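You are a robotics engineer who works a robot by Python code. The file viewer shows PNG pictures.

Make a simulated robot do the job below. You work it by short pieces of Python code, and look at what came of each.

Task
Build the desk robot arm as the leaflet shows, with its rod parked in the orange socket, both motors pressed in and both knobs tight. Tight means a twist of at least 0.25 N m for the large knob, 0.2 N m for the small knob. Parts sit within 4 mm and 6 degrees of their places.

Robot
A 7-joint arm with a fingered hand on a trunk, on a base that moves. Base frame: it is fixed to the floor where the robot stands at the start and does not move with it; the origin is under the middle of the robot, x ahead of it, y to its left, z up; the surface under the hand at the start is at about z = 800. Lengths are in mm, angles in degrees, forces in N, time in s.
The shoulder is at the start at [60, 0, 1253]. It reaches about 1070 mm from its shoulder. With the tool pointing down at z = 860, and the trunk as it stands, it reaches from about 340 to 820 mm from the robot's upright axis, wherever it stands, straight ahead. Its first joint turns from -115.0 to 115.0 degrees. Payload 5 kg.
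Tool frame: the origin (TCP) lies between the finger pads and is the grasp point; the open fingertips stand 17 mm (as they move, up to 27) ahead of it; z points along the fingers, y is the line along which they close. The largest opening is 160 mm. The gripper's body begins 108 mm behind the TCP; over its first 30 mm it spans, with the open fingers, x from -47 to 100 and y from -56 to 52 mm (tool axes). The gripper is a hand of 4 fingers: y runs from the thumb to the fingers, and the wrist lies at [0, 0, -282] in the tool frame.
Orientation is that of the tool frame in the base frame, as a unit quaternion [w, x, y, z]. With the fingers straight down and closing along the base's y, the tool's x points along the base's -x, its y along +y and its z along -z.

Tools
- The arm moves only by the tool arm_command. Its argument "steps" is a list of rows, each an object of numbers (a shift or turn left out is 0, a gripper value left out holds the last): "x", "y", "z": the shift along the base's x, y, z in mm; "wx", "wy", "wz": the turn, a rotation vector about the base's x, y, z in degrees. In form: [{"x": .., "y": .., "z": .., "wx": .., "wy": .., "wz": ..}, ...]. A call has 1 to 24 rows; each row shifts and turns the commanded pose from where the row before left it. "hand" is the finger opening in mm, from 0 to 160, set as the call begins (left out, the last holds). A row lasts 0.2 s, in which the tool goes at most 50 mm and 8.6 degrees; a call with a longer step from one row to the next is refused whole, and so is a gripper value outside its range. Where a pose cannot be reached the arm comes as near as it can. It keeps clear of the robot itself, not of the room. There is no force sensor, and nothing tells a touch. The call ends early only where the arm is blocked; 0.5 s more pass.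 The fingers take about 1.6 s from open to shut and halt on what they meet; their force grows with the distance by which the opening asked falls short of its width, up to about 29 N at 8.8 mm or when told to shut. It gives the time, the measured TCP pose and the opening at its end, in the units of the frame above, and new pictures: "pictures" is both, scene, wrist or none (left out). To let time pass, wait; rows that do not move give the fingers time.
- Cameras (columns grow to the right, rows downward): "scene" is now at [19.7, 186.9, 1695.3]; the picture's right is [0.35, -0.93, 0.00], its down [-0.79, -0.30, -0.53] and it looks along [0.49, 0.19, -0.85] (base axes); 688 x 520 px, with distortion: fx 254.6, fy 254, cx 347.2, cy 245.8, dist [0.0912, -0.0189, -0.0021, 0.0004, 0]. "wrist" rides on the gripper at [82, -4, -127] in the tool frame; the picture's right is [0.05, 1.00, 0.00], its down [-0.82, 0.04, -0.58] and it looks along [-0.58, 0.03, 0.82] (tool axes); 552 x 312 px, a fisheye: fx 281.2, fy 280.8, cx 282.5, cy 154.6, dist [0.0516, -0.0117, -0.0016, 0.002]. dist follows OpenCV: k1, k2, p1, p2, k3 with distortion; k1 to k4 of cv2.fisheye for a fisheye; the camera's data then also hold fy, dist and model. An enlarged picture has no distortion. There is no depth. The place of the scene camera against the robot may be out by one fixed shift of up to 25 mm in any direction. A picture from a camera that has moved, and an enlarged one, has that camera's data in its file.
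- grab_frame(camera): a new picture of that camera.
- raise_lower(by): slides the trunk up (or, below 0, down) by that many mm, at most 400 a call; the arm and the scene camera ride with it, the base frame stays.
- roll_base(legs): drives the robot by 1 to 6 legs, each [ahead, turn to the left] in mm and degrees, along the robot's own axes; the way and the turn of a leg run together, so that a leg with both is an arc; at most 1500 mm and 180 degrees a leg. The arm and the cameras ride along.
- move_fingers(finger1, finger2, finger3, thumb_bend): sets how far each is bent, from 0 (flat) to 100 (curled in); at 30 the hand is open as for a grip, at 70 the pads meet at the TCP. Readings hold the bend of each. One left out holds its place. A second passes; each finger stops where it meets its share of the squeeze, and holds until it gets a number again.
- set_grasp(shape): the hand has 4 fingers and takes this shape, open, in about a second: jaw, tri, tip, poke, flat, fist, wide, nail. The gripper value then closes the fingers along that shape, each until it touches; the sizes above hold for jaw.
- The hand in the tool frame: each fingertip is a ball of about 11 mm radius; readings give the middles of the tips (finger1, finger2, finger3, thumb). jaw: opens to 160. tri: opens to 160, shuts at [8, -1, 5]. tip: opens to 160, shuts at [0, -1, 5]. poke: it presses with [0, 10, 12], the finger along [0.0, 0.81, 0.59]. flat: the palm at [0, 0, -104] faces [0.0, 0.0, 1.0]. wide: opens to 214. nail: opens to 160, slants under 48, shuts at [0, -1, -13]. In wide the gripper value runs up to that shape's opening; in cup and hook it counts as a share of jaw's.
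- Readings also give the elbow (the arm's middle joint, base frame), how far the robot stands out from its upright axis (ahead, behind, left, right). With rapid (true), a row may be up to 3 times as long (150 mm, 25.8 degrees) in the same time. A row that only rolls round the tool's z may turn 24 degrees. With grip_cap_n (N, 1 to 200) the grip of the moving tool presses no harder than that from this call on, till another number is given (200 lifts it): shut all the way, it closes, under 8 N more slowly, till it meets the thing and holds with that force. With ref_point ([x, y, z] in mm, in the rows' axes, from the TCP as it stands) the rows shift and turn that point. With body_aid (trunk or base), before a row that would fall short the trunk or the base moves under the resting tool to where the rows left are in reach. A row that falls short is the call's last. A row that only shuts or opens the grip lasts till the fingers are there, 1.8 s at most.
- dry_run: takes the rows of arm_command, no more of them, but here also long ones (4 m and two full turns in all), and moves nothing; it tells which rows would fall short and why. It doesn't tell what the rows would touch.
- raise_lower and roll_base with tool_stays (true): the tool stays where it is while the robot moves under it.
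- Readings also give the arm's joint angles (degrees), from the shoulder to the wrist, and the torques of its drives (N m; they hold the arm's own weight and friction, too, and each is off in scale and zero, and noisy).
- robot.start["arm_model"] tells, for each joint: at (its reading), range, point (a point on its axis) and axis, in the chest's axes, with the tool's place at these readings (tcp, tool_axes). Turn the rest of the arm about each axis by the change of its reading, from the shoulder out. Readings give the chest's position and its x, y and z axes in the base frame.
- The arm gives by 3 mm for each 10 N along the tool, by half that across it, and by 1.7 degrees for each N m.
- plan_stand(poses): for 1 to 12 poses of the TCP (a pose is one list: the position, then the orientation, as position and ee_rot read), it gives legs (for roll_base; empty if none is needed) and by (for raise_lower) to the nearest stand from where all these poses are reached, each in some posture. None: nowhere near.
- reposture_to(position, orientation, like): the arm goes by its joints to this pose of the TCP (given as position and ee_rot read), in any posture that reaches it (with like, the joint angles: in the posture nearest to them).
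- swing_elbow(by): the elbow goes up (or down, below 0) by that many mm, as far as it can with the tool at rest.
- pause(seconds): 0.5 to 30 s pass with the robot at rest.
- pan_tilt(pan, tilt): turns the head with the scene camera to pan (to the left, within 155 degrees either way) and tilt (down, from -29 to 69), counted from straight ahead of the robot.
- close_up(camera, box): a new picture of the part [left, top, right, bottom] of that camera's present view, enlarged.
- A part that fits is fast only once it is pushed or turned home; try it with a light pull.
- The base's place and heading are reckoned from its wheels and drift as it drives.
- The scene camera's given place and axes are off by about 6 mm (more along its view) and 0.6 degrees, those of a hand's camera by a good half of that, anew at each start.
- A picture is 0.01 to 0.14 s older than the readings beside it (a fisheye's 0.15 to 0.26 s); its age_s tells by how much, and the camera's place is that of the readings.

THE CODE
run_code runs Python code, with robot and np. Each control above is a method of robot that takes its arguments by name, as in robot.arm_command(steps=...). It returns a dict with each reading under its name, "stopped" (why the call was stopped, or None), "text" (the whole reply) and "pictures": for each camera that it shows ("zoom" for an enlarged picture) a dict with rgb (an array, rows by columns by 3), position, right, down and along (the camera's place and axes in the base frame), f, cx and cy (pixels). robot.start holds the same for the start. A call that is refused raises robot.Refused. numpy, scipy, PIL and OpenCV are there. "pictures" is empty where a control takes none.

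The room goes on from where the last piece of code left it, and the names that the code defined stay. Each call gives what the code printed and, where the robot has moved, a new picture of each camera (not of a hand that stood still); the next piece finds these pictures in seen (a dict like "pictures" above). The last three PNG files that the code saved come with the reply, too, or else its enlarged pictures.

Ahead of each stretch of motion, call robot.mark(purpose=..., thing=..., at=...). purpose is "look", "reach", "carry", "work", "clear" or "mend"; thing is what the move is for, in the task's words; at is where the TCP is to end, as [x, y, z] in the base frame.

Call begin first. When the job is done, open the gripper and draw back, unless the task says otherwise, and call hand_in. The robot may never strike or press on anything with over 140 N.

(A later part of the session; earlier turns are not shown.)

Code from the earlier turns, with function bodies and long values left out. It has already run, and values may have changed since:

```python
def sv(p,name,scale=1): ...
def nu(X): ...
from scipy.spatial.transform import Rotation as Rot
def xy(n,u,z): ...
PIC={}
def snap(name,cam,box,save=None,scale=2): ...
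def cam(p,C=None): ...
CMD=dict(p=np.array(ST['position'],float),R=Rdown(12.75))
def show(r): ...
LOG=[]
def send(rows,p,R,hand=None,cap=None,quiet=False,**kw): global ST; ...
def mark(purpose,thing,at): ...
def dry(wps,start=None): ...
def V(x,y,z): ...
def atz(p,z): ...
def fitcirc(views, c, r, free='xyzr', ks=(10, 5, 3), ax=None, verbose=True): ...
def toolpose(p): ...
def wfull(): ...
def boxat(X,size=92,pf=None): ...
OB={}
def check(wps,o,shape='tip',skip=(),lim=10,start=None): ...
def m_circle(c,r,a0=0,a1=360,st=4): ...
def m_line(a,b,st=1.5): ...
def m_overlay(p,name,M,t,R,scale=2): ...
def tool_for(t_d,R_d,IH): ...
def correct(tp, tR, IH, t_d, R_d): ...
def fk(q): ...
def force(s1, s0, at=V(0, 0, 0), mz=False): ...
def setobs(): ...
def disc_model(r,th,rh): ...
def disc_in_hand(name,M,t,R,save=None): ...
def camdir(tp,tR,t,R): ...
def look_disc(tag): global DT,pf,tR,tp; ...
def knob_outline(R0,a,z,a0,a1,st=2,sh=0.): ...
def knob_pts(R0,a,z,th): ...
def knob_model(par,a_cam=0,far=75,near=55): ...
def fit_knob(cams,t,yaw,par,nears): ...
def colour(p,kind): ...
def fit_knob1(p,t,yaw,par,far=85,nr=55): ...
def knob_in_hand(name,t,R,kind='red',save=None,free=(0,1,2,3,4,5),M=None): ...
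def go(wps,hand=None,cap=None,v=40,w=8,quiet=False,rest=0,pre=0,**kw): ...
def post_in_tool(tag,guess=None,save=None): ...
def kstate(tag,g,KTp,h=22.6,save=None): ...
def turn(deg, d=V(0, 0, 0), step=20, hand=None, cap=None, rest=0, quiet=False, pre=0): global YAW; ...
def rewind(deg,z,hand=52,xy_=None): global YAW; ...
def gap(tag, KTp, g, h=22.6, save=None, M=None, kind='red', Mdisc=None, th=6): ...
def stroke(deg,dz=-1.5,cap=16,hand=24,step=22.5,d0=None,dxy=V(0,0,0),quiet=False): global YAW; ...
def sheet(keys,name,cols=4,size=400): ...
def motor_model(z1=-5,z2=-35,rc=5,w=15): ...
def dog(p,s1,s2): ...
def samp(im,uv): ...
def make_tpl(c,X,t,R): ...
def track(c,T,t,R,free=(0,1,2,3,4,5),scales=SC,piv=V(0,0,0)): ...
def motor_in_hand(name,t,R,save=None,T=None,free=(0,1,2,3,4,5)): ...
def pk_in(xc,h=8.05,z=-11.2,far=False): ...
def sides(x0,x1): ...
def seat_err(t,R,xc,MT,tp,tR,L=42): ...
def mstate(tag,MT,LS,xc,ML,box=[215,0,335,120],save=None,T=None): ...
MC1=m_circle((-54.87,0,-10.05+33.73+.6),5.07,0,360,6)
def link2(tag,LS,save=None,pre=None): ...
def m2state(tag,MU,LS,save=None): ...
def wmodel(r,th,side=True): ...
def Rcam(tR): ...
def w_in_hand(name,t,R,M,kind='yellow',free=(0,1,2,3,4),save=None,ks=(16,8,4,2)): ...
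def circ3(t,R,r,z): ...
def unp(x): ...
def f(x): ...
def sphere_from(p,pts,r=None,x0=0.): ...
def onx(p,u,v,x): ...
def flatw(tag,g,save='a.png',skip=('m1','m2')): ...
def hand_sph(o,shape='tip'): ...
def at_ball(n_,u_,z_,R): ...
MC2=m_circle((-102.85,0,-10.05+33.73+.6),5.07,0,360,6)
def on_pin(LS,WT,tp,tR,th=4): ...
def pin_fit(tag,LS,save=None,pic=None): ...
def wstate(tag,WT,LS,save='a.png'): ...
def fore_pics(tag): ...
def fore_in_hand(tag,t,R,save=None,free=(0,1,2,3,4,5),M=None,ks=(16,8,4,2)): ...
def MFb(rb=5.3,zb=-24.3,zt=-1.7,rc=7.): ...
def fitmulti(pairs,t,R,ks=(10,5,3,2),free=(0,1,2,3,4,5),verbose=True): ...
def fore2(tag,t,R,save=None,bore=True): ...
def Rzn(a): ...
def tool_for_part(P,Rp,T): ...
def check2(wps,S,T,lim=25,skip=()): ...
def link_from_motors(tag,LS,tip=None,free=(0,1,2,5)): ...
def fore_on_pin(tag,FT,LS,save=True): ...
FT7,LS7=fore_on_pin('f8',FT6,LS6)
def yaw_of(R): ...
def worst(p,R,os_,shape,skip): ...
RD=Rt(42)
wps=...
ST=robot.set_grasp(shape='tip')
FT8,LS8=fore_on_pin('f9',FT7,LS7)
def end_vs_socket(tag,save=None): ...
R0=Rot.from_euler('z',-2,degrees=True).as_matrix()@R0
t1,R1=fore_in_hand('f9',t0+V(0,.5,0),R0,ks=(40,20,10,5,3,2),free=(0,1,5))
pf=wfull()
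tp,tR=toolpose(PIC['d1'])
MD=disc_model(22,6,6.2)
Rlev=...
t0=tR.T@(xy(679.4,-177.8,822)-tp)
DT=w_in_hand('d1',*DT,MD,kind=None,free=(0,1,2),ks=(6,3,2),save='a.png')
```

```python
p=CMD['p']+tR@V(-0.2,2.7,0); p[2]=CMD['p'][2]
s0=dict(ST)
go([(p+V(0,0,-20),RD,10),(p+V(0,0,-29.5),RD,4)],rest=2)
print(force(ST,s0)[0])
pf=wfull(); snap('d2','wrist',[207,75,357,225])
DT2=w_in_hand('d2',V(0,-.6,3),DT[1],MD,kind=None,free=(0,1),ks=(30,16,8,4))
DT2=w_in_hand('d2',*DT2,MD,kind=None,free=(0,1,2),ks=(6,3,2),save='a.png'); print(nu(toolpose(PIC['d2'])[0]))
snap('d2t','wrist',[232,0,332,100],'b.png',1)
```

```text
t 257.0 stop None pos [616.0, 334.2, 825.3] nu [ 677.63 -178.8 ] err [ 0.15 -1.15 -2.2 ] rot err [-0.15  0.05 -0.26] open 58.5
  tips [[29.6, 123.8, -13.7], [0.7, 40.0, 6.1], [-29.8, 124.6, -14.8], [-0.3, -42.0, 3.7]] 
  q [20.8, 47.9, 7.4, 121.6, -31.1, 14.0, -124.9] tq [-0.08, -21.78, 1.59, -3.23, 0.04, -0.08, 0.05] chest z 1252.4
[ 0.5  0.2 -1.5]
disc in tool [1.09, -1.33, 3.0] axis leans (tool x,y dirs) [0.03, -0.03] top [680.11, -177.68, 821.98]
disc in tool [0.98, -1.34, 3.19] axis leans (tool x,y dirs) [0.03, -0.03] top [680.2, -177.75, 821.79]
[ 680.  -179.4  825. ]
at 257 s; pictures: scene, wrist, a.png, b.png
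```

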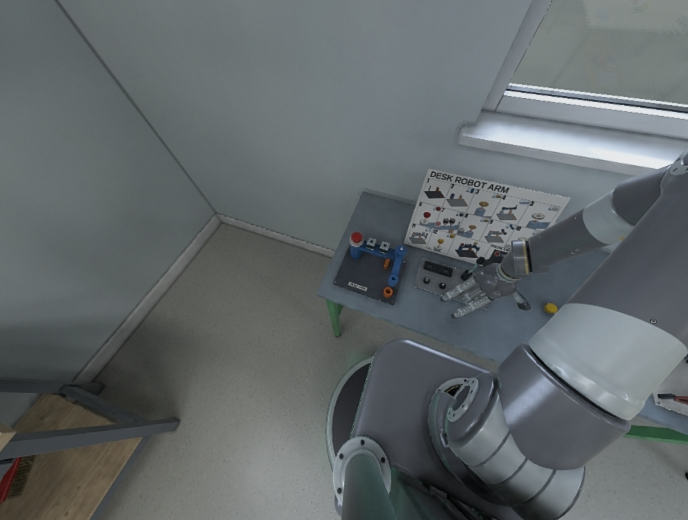

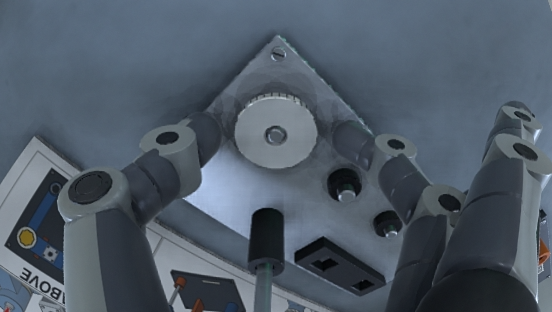

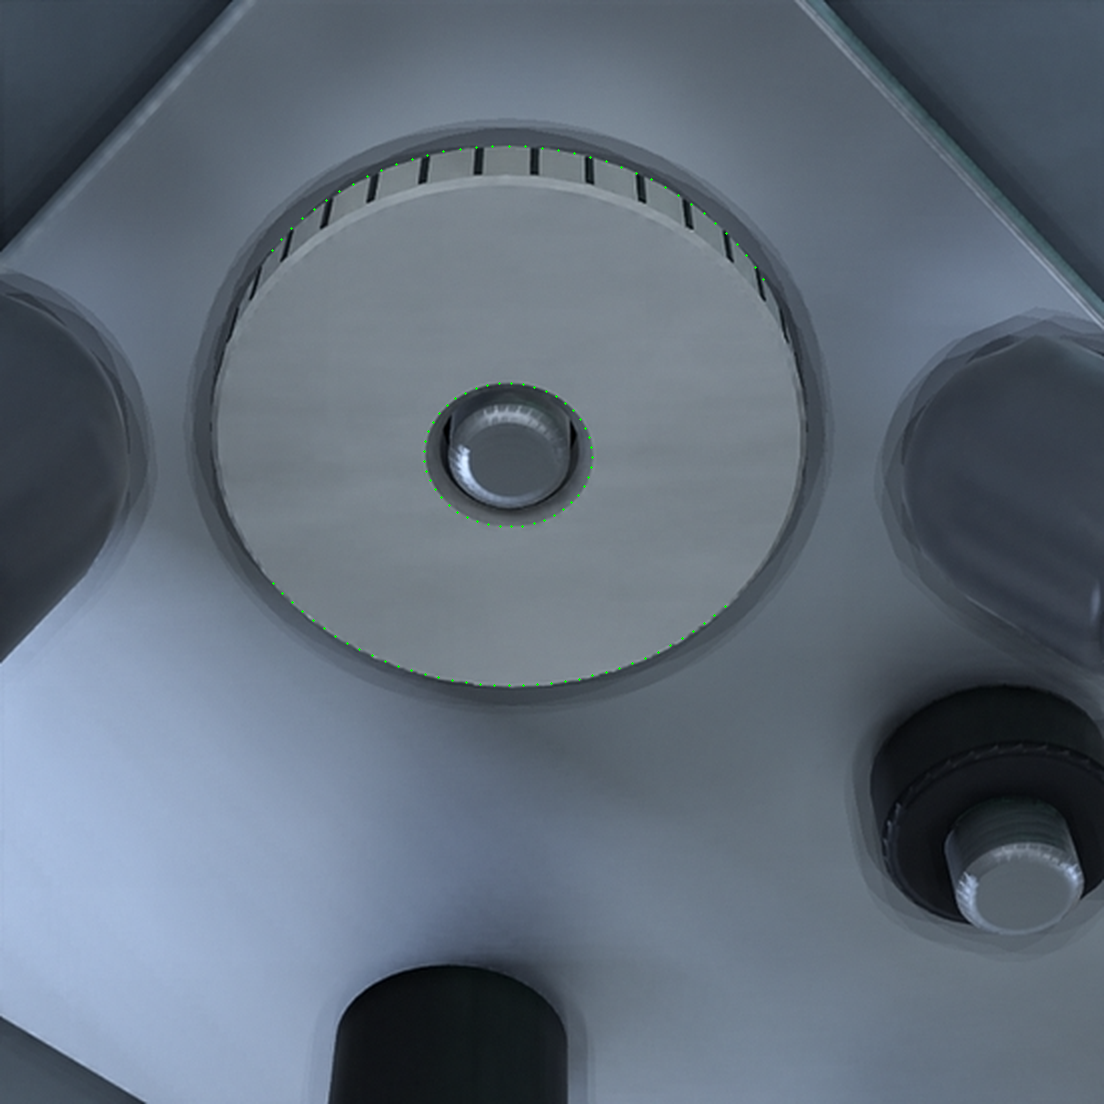

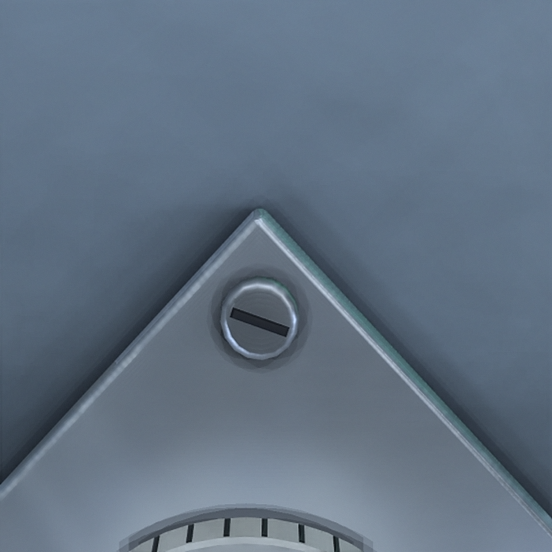

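```python
tp,tR=toolpose(PIC['d2'])
p=CMD['p']+atz(tR[:,0],0)*0.7+V(0,0,-1.4)
d=p-CMD['p']
send([dict(x=float(d[0]),y=float(d[1]),z=float(d[2]))]+[dict(x=0.)]*5,p,RD,hand=0,cap=10)
print(force(ST,s0)[0])
snap('d3','wrist',[207,75,357,225])
DT3=w_in_hand('d3',V(0.3,-1.3,2),DT[1],MD,kind=None,free=(0,1),ks=(20,10,5))
DT3=w_in_hand('d3',*DT3,MD,kind=None,free=(0,1,2,3,4),ks=(6,3,2),save='a.png')
```

```text
t 258.7 stop None pos [614.4, 335.3, 824.0] nu [ 676.33 -180.25] err [-1.06  0.53 -2.1 ] rot err [-0.15  0.05 -0.26] open 39.5
  tips [[29.7, 110.8, -3.1], [-0.1, 28.3, 5.8], [-30.0, 110.4, -4.3], [-0.2, -32.8, 4.0]] 
  q [20.8, 48.0, 7.2, 121.8, -31.1, 13.6, -124.8] tq [-0.11, -21.51, 1.66, -3.34, 0.03, 0.02, 0.0] chest z 1253.8
[ 0.6  0.3 -1.4]
disc in tool [-0.41, -1.76, 2.0] axis leans (tool x,y dirs) [-0.05, 0.03] top [678.96, -177.43, 821.26]
disc in tool [-0.75, -1.76, 2.62] axis leans (tool x,y dirs) [0.47, 0.05] top [679.22, -177.65, 820.63]
at 259 s; pictures: scene, wrist, a.png
```

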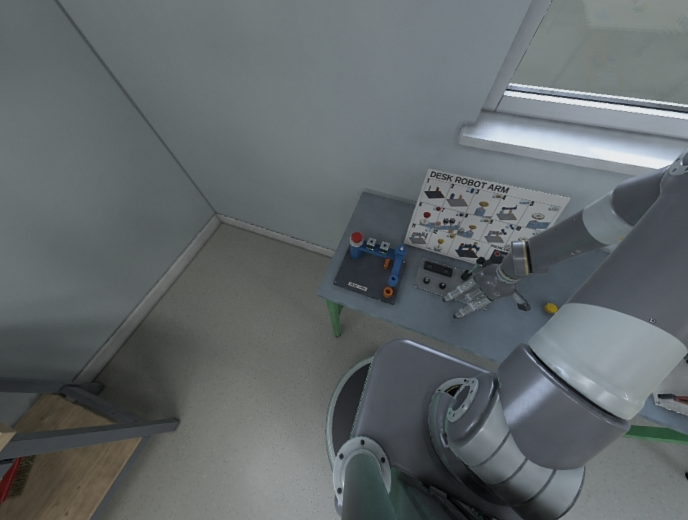

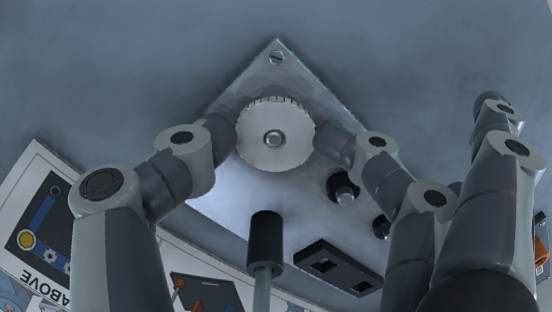

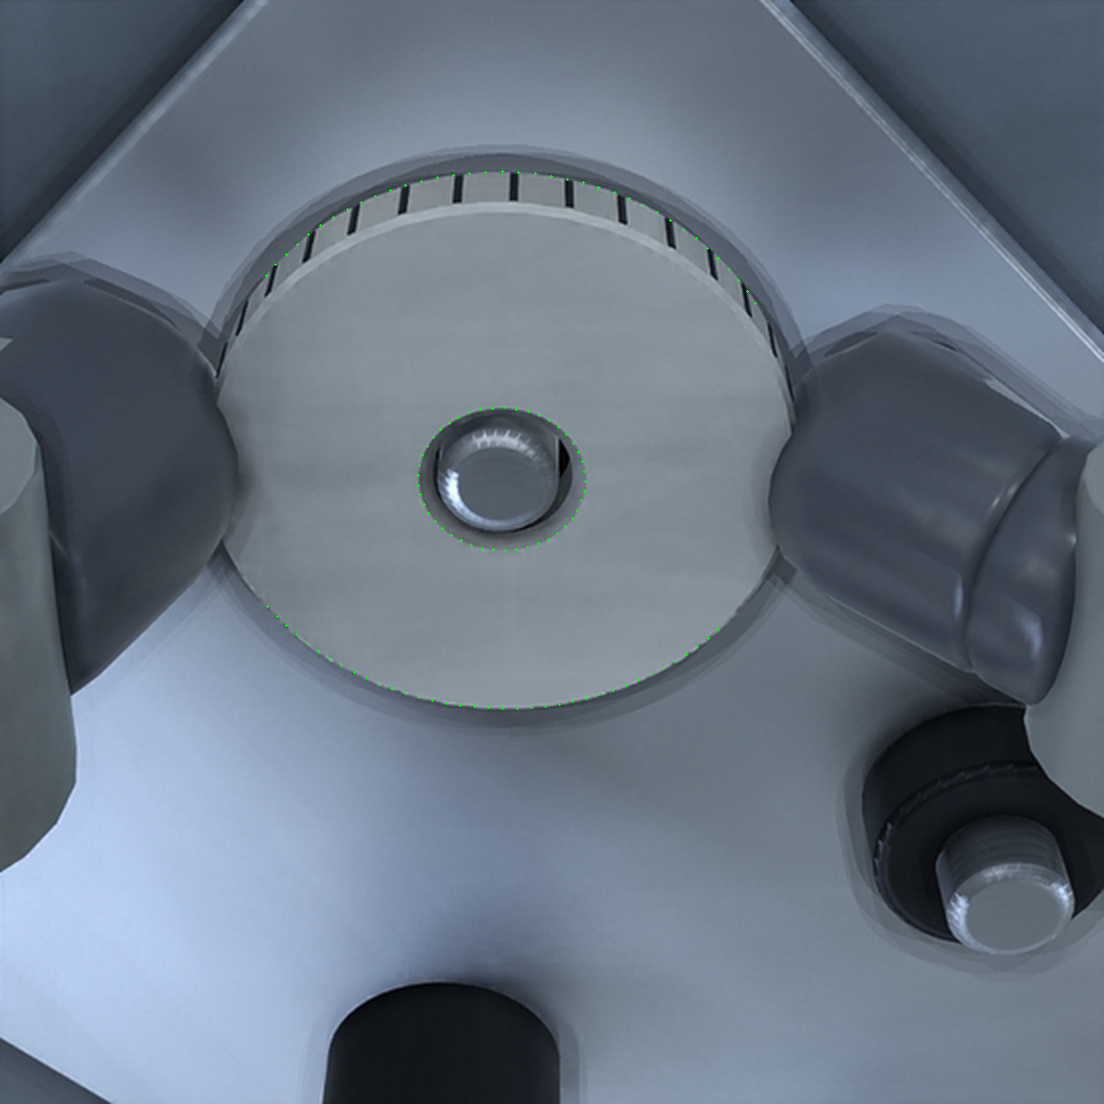

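```python
mark('carry','small white disc',xy(698.8,-475,951))
p=CMD['p'].copy()
send([dict(z=2.),dict(z=3.),dict(z=3.),dict(z=3.),dict(z=5.),dict(z=6.),dict(z=4.),dict(x=0.)],p+V(0,0,26),RD)
snap('d4','wrist',[207,75,357,225])
DT4=w_in_hand('d4',*DT3,MD,kind=None,free=(0,1,2,3,4),ks=(12,6,3,2),save='a.png')
```

```text
t 260.6 stop None pos [617.2, 333.4, 849.0] nu [ 678.6  -177.74] err [ 1.74 -1.37 -3.1 ] rot err [-0.1  -0.05 -0.26] open 39.5
  tips [[30.0, 95.4, 5.6], [-0.1, 28.3, 5.8], [-30.2, 94.4, 4.6], [-0.2, -32.8, 4.0]] 
  q [21.7, 44.3, 8.2, 123.0, -28.7, 16.3, -128.7] tq [0.4, -20.47, 1.89, -3.89, 0.01, 0.07, -0.06] chest z 1253.6
disc in tool [-0.59, -1.57, 2.33] axis leans (tool x,y dirs) [0.24, 0.37] top [679.68, -177.03, 845.47]
at 261 s; pictures: scene, wrist, a.png
```

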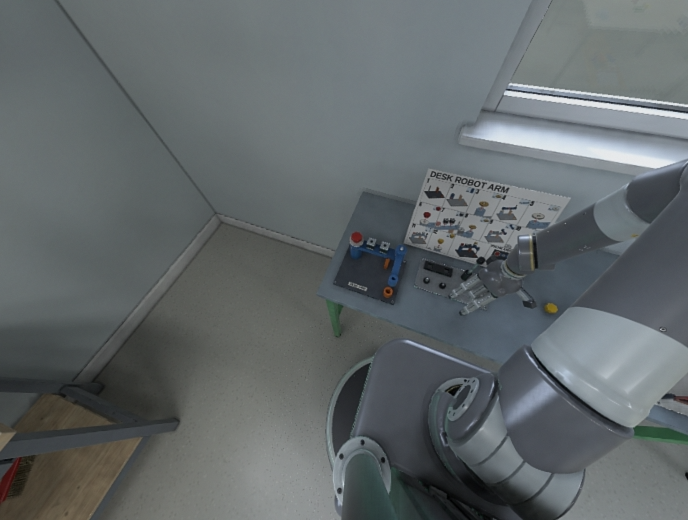

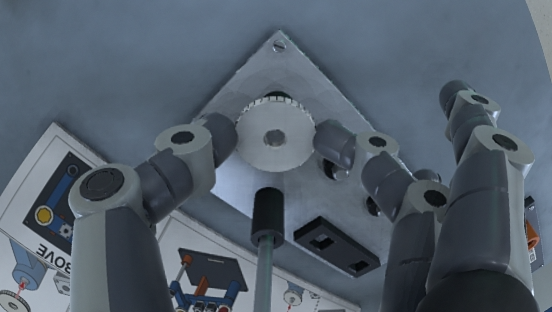

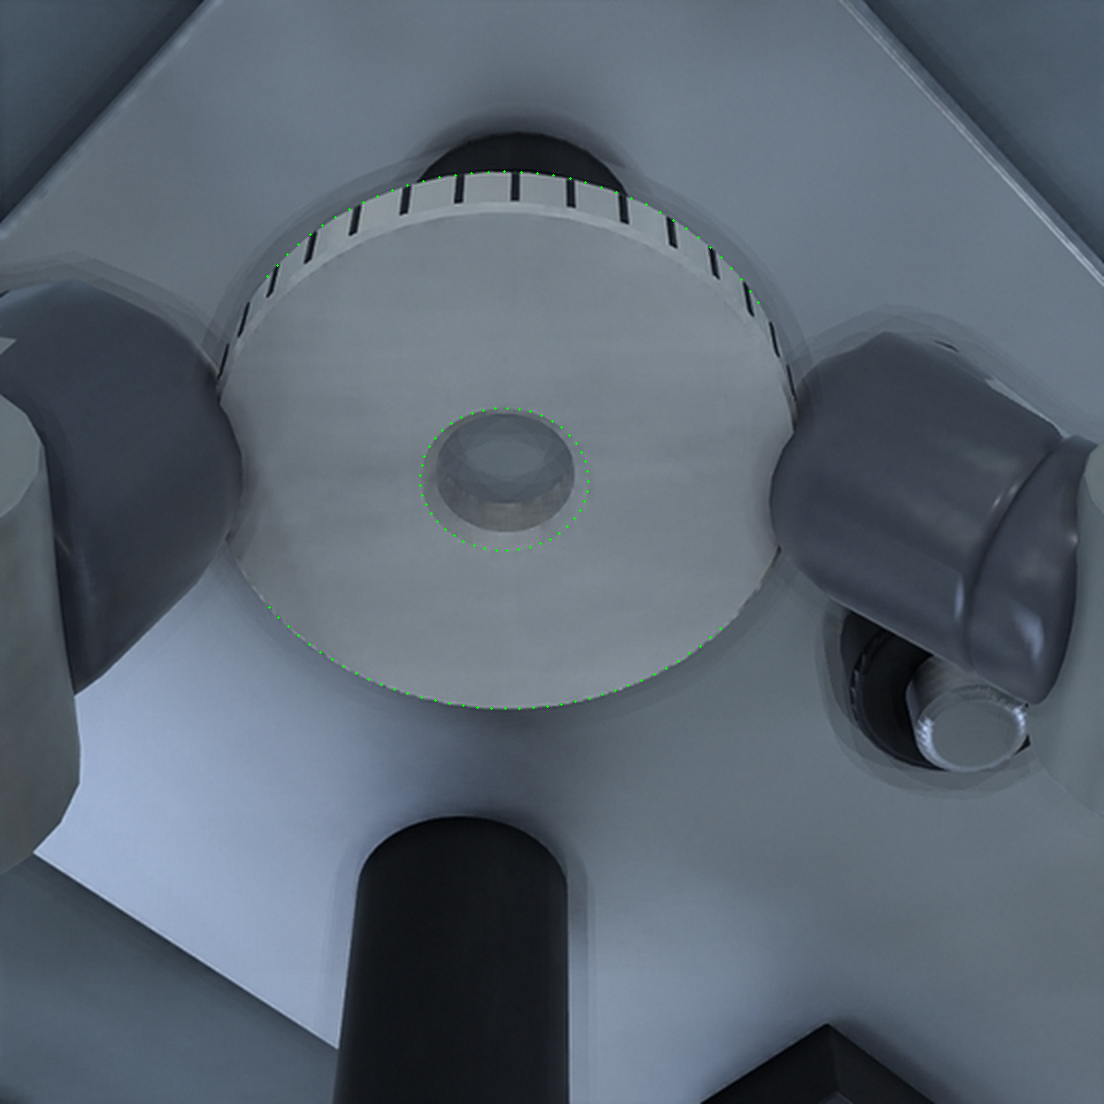

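```python
for i,(p,R,s) in enumerate(LOG):
    if 205<s['time_s']<248: print(i,s['time_s'],nu(p).round(1).tolist(),yaw_of(R),s['shape'],s['opening'], nu(p+R@FT7[0]).round(1).tolist() if s['time_s']>240 else '')
pD=xy(698.8,-475.5,956+6+6)-RD@DT4[0]+V(0,0,3)
wps=[(xy(668,-178,925),RD),(xy(655,-215,985),RD),(xy(660,-300,1000),RD),(xy(690,-440,995),RD),(pD+V(0,0,10),RD,25),(pD,RD,10)]
check(wps,40,'tip',lim=25); check2(wps,np.array([[0,0,-3,22.]]),DT4,25); dry(wps)
```

```text
98 205.7 [632.2, -267.3, 828.4] (90.0, 0.0) nail 74.8 
99 209.0 [685.8, -257.9, 819.4] (90.0, 8.0) nail 49.1 
100 211.1 [674.4, -261.8, 811.2] (90.0, 8.0) nail 49.1 
101 212.6 [666.9, -266.0, 810.8] (90.0, 4.0) nail 49.1 
102 214.2 [672.4, -269.2, 809.7] (90.0, 0.0) nail 41.5 
103 216.5 [672.4, -269.2, 809.7] (90.0, 0.0) nail 24.4 
104 218.0 [672.4, -267.8, 830.7] (90.0, 0.0) nail 24.4 
105 221.4 [695.5, -472.6, 964.9] (90.0, 0.0) nail 24.3 
106 222.6 [695.9, -473.3, 954.9] (90.0, 0.0) nail 24.3 
107 223.3 [695.1, -473.9, 953.7] (90.0, 0.0) nail 24.3 
108 224.4 [695.1, -473.9, 946.7] (90.0, 0.0) nail 24.3 
109 226.1 [695.1, -473.9, 918.9] (90.0, 0.0) nail 23.9 
110 227.9 [695.1, -473.9, 965.0] (90.0, 0.0) jaw 159.1 
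111 232.1 [887.3, 72.5, 869.3] (-2.9, 0.0) jaw 45.5 
112 233.5 [888.6, 73.2, 823.3] (-2.6, 0.0) jaw 45.5 
113 234.9 [888.6, 73.2, 823.3] (-2.6, 0.0) jaw 17.5 
114 236.4 [888.6, 73.2, 863.3] (-2.6, 0.0) jaw 17.5 
115 242.7 [636.4, -473.6, 987.8] (178.0, 2.0) jaw 17.5 [698.9, -473.5, 995.7]
116 243.9 [636.1, -475.6, 975.3] (178.0, 2.0) jaw 17.5 [698.6, -475.5, 983.2]
117 245.7 [636.1, -476.1, 958.3] (178.0, 2.0) jaw 17.5 [698.6, -476.1, 966.2]
118 247.2 [636.1, -476.1, 938.3] (178.0, 2.0) jaw 16.8 [698.6, -476.1, 946.2]
clearance {('thumb', 'whiteS'): (20.0, [676.0, -179.0, 858.0]), ('f2', 'whiteS'): (21.4, [676.0, -179.0, 858.0]), ('f2', 'pin'): (19.2, [697.0, -476.0, 973.0]), ('thumb', 'pin'): (15.4, [697.0, -476.0, 973.0]), ('thumb', 'fhub'): (16.4, [697.0, -476.0, 973.0]), ('f2', 'fhub'): (17.6, [697.0, -476.0, 973.0]), ('f2', 'm2'): (24.3, [697.0, -476.0, 973.0]), ('f2', 'fore'): (24.8, [697.0, -476.0, 973.0])}
part clearance {'tray': (23.7, [676.0, -179.0, 858.0]), 'whiteS': (8.7, [676.0, -179.0, 858.0]), 'peg4': (7.7, [676.0, -179.0, 858.0]), 'peg4s': (13.7, [676.0, -179.0, 858.0]), 'pin': (-11.0, [697.0, -476.0, 973.0]), 'fhub': (3.0, [697.0, -476.0, 973.0]), 'fore': (12.5, [697.0, -476.0, 973.0])}
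every row is in reach
fingertips at the last pose, as now bent (base frame): [[470.0, 657.0, 965.0], [541.0, 644.0, 964.0], [504.0, 706.0, 965.0], [592.0, 609.0, 966.0]]
at 261 s; pictures: scene, wrist
```

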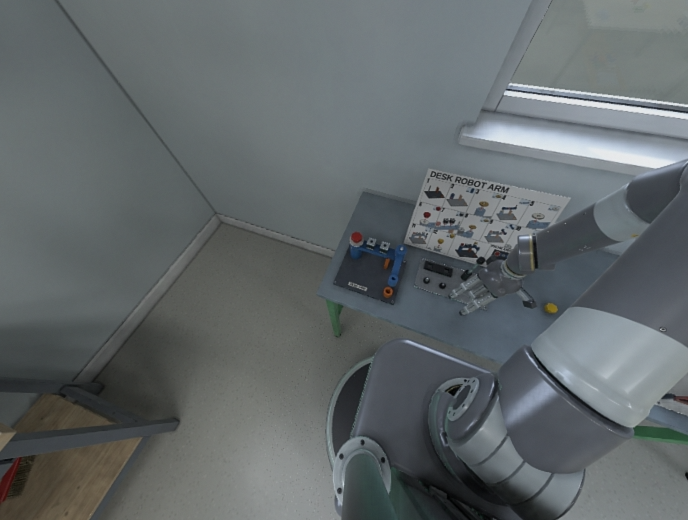

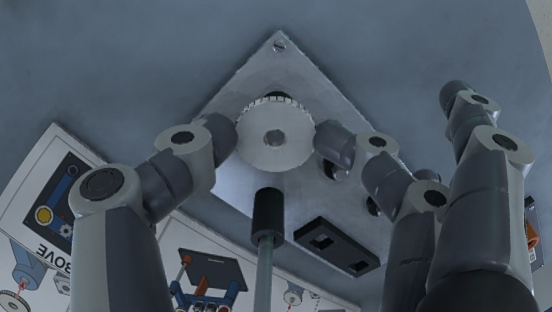

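```python
OB.pop('whiteS',None)
go(wps,v=36,rest=2)
pf=wfull(); sv(pf,'w.png',2)
snap('d5','wrist',[207,75,357,225])
DT5=w_in_hand('d5',*DT4,MD,kind=None,free=(0,1,2,3,4),ks=(8,5,3,2))
snap('d5h','wrist',[215,10,365,160],'a.png',2)
snap('sd5','scene',[375,225,435,285],'b.png',2)
```

```text
t 263.7 stop None pos [564.3, 626.8, 970.9] nu [ 696.7  -475.32] err [-0.38 -1.07 -2.43] rot err [-0.15  0.05 -0.26] open 39.0
  tips [[30.0, 95.4, 5.6], [-0.1, 28.3, 5.8], [-30.2, 94.4, 4.6], [-0.2, -32.8, 4.0]] 
  q [-6.8, 32.0, 20.6, 118.3, -30.0, 38.4, -100.9] tq [-0.24, -19.63, 2.47, -6.11, -0.01, -0.1, 0.05] chest z 1253.6
disc in tool [-0.72, -1.59, 2.26] axis leans (tool x,y dirs) [0.44, 0.49] top [699.27, -475.05, 969.26]
at 264 s; pictures: scene, wrist, w.png, a.png, b.png
```

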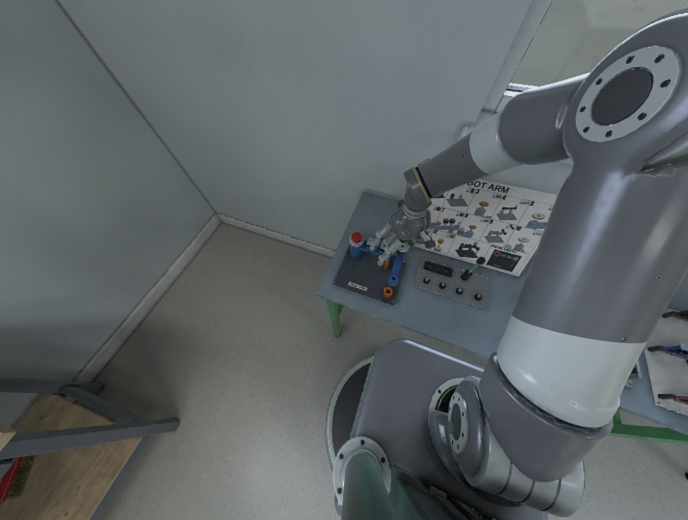

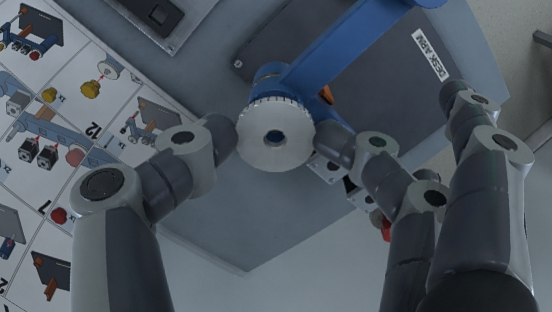

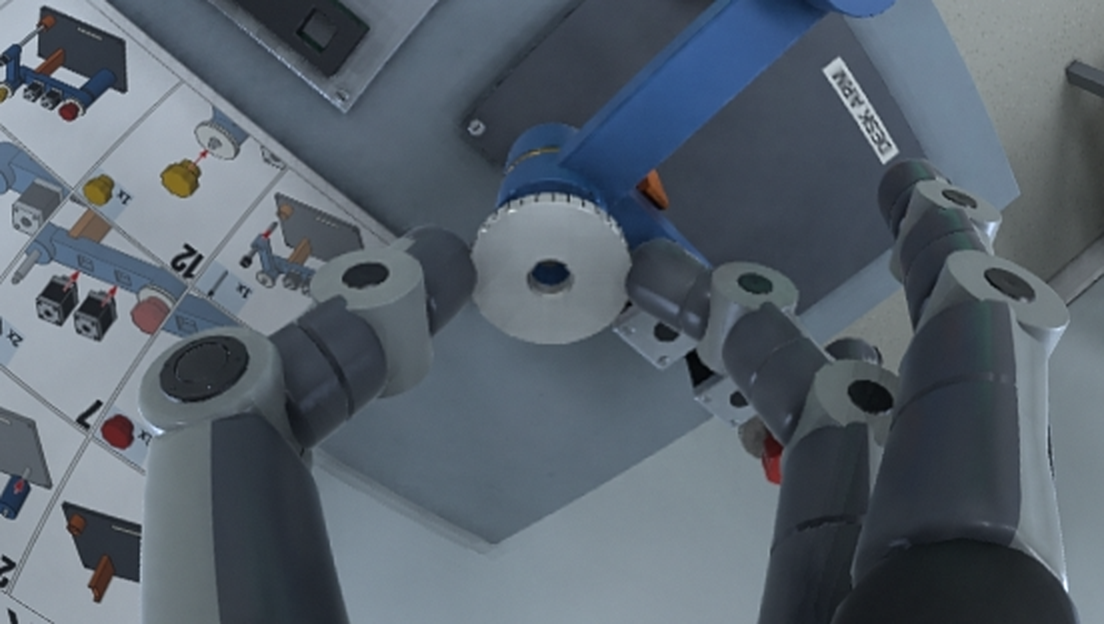

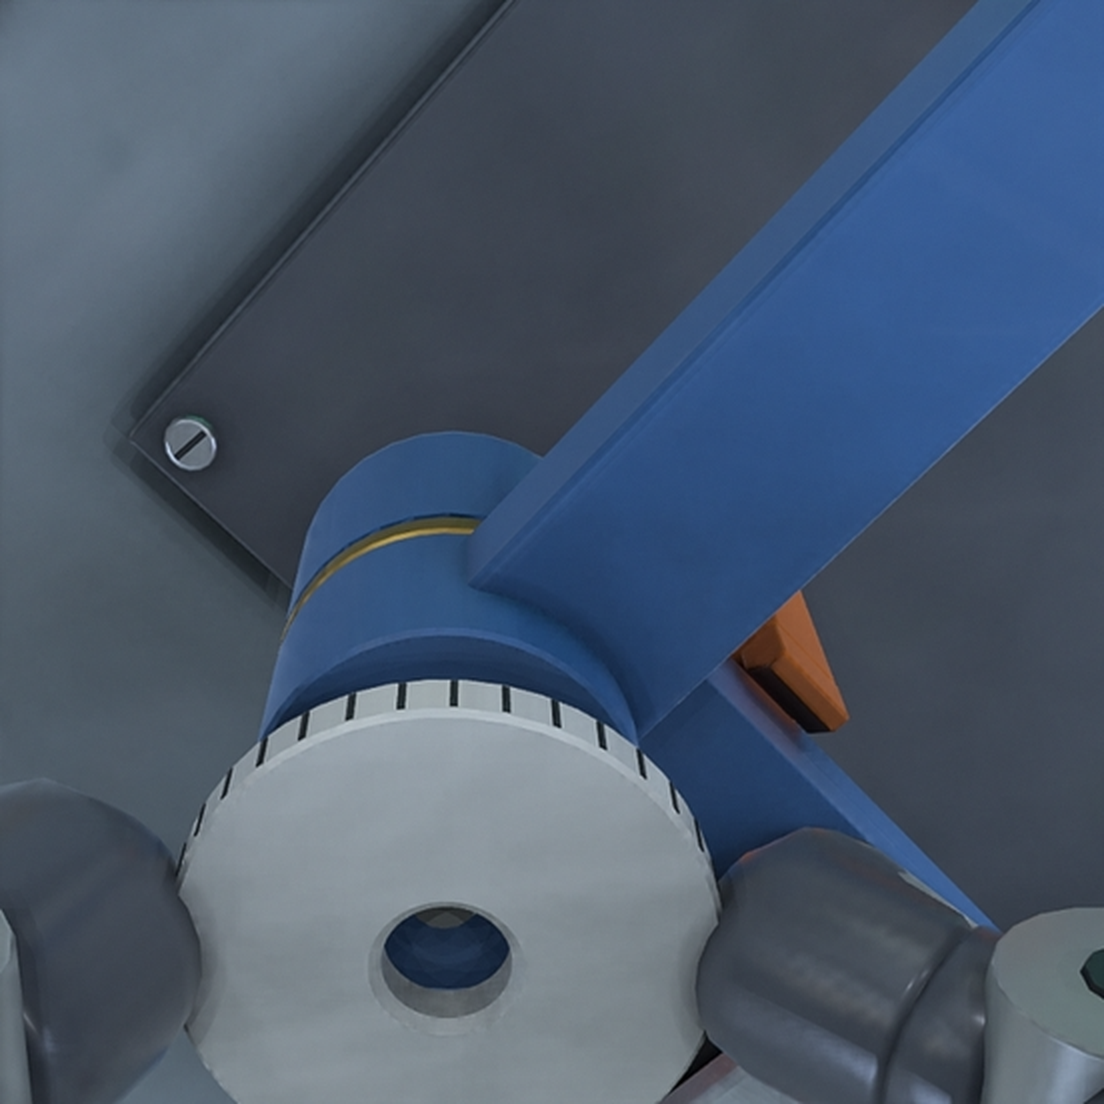

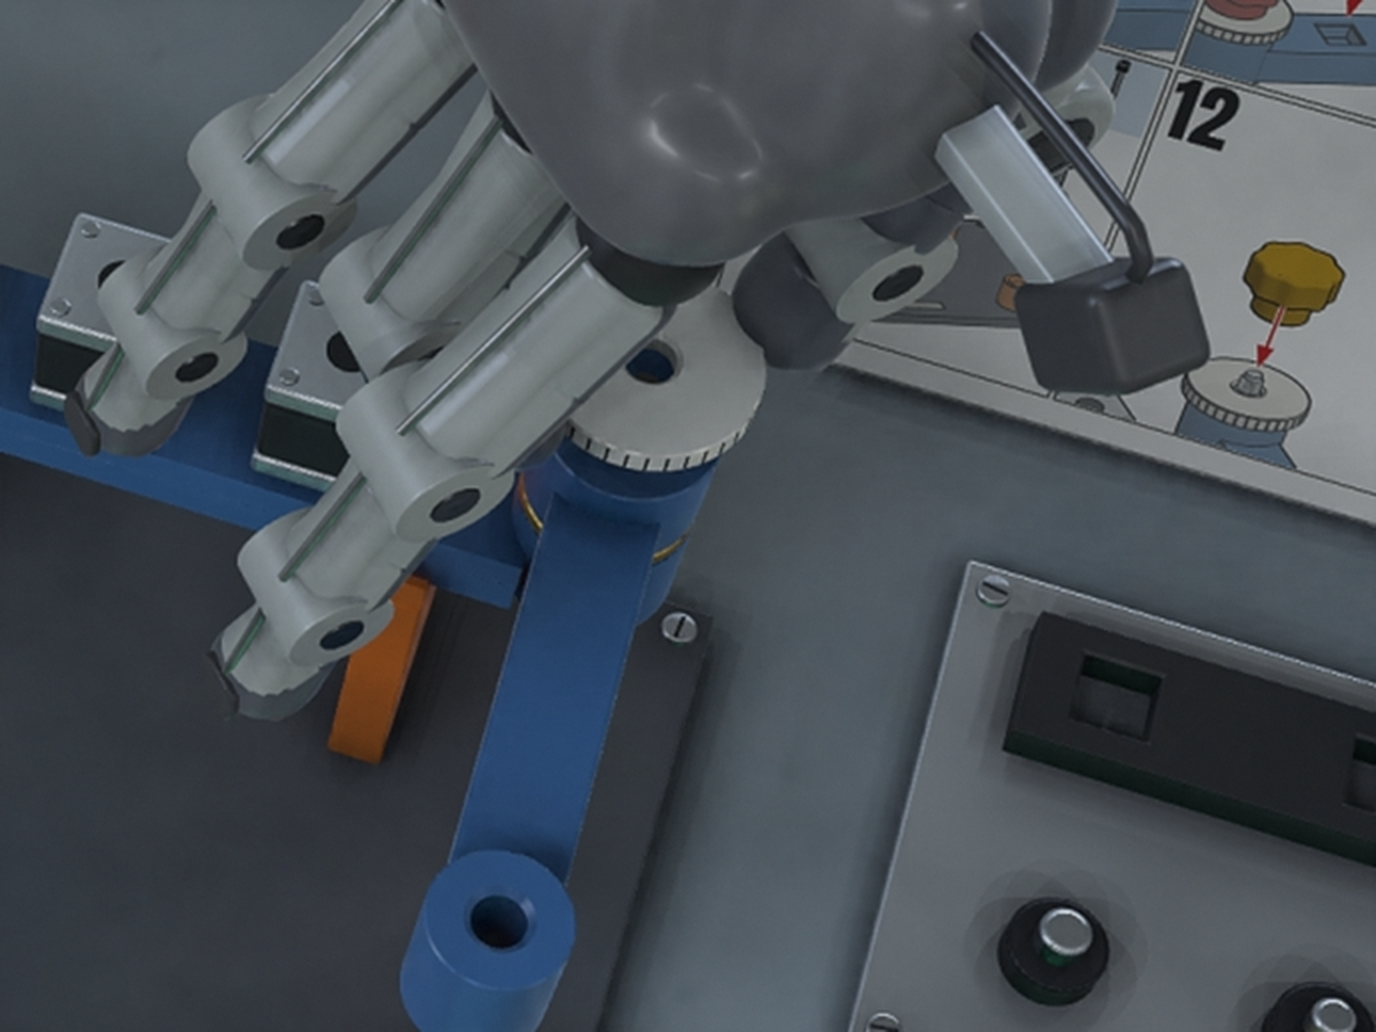

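```python
MH=np.vstack([m_circle((0,0,-.7),18,0,85,3),m_circle((0,0,0),17.3,0,85,3)])
MBm=np.vstack([m_line((25,11,-25.5),(85,11,-25.5)),m_line((28,-11,-10.5),(80,-11,-10.5)),m_line((0+18*np.cos(2.05),18*np.sin(2.05),-3),(18*np.cos(2.05),18*np.sin(2.05),-22),1.)])
FW=(xy(698.8,-475.5,943.3),Rzn(180.85))
c=cam(PIC['d5h'])
FW1=fitmulti([(colour(c,'blue'),MBm)],*FW,ks=(16,8,4),free=(0,1,5))
m_overlay(c,'a.png',np.vstack([MH,MBm,m_circle((0,0,12.5),3,st=15),m_circle((0,0,11.5),4,st=15),m_circle((0,0,-26),18,30,110),m_circle((0,0,-30),18,30,110)]),*FW1)
print(nu(FW1[0]))
snap('d5m2','wrist',boxat(LS8[0]+LS8[1]@V(-102.85,0,24),70,pf),'b.png',1); snap('d5m1','wrist',boxat(LS8[0]+LS8[1]@V(-54.8,0,24),70,pf),'c.png',1)
```

```text
fit med 0.14 n 51 t [566.36, 627.43, 943.3] rot [-0.0, -0.0, -165.38]
[ 698.8 -475.4  943.3]
at 264 s; pictures: a.png, b.png, c.png
```

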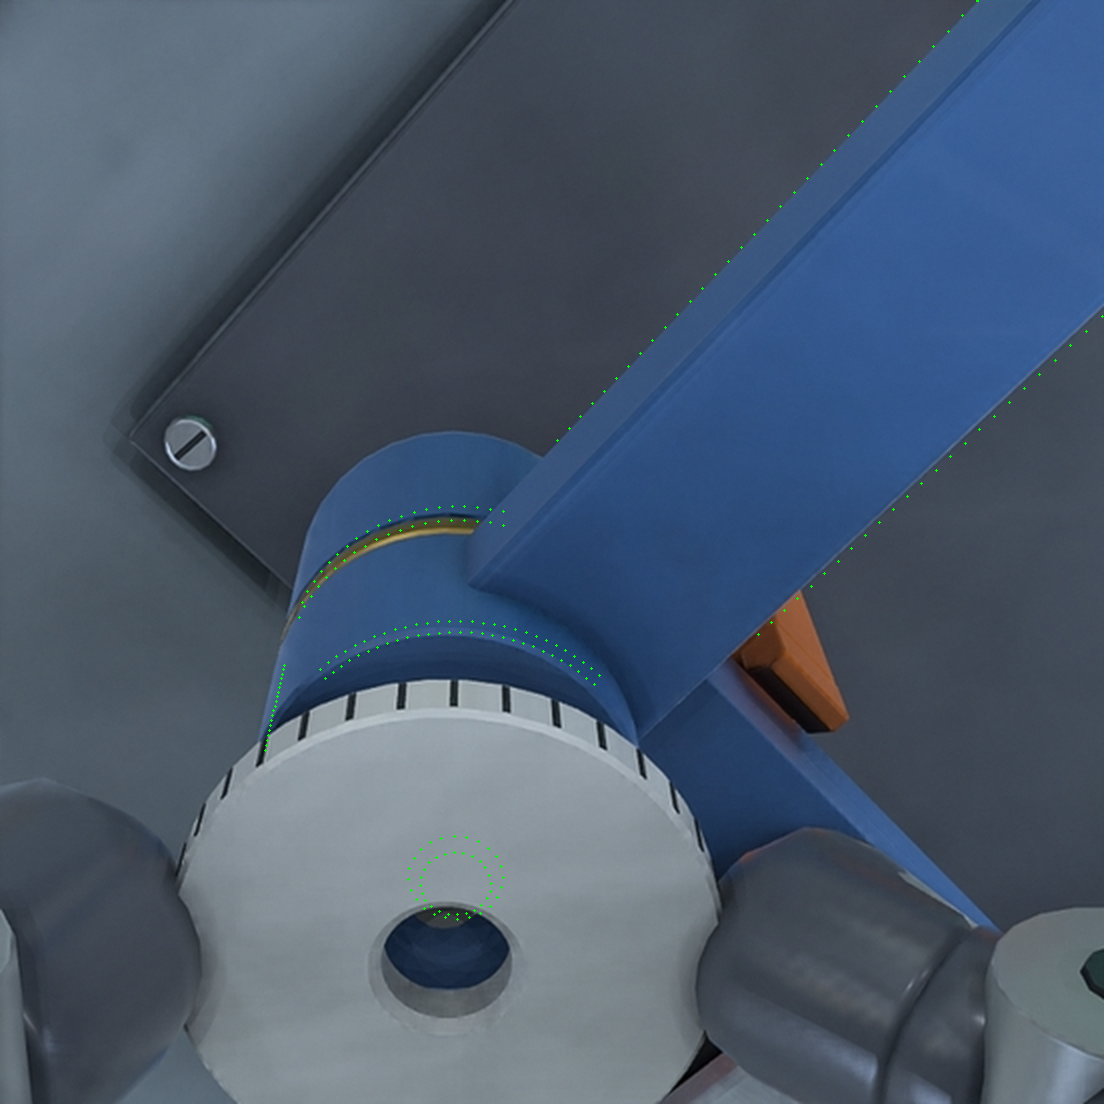

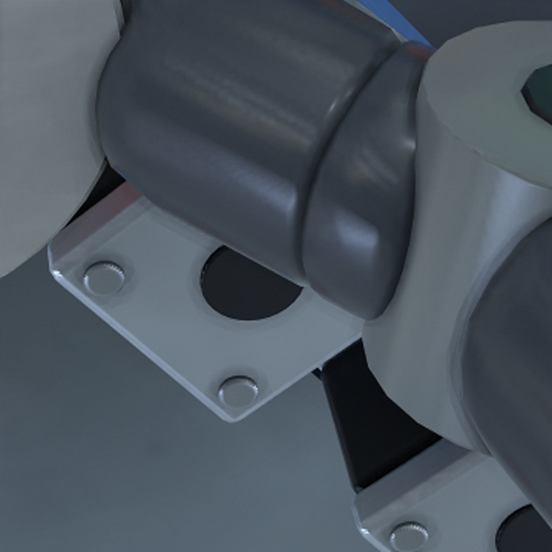

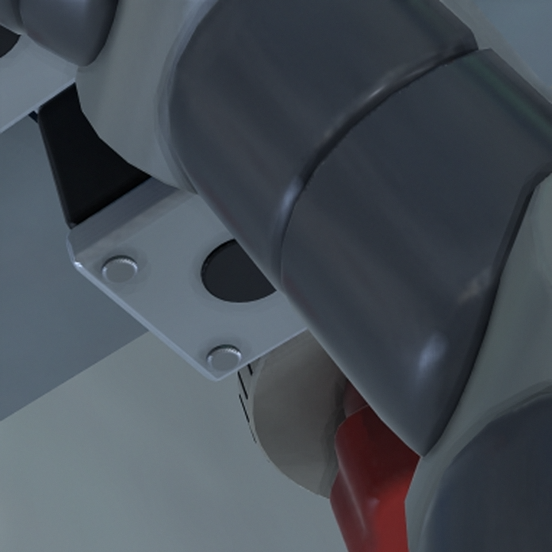

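```python
def pin_from42(tag,LS,save=None):
    c1,c2,ch=cam(PIC[tag+'m1']),cam(PIC[tag+'m2']),cam(PIC[tag+'h'])
    # link frame: x = -u, y = -n ; the camera looks from about 132 deg
    A1=m_circle((-54.8,0,24.3),5.02,-140,10,4); A2=m_circle((-102.85,0,24.3),5.02,-140,10,4)
    A1=MC1[(MC1[:,1]<-0.5)]; A2=MC2[(MC2[:,1]<-0.5)]
    H=np.vstack([m_circle((-159.9,0,29.3),18,105,170,3),m_circle((-159.9,0,4.6),18,140,195,3)])
    t,R=fitmulti([(c1,A1),(c2,A2)],*LS,ks=(24,12,6,3),free=(0,1)); print('motors only',nu(t+R@V(-159.9,0,42.5)))
    t2,R2=fitmulti([(c1,A1),(c2,A2)],t,R,ks=(6,3),free=(0,1,2)); print('motors, z free',nu(t2+R2@V(-159.9,0,42.5)))
    if save:
        m_overlay(ch,'a.png',np.vstack([H,m_circle((-159.9,0,42.5),3,st=15),m_circle((-159.9,0,41.5),4,st=15)]),t,R); m_overlay(c2,'b.png',A2,t,R); m_overlay(c1,'c.png',A1,t,R)
    return t,R
L0=(LS7[0]+V(0,0,.8),LS7[1]); print(nu(L0[0]+L0[1]@V(-159.9,0,42.5)))
LS9=pin_from42('d5',L0,1)
```

```text
[ 698.6 -476.   955.8]
fit med 0.65 n 58 t [531.5, 783.72, 913.33] rot [0.0, 0.0, 103.04]
motors only [ 700.2 -475.6  955.8]
fit med 0.27 n 58 t [531.24, 782.61, 914.6] rot [0.0, 0.0, 103.04]
motors, z free [ 699.6 -474.6  957.1]
at 264 s; pictures: a.png, b.png, c.png
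```

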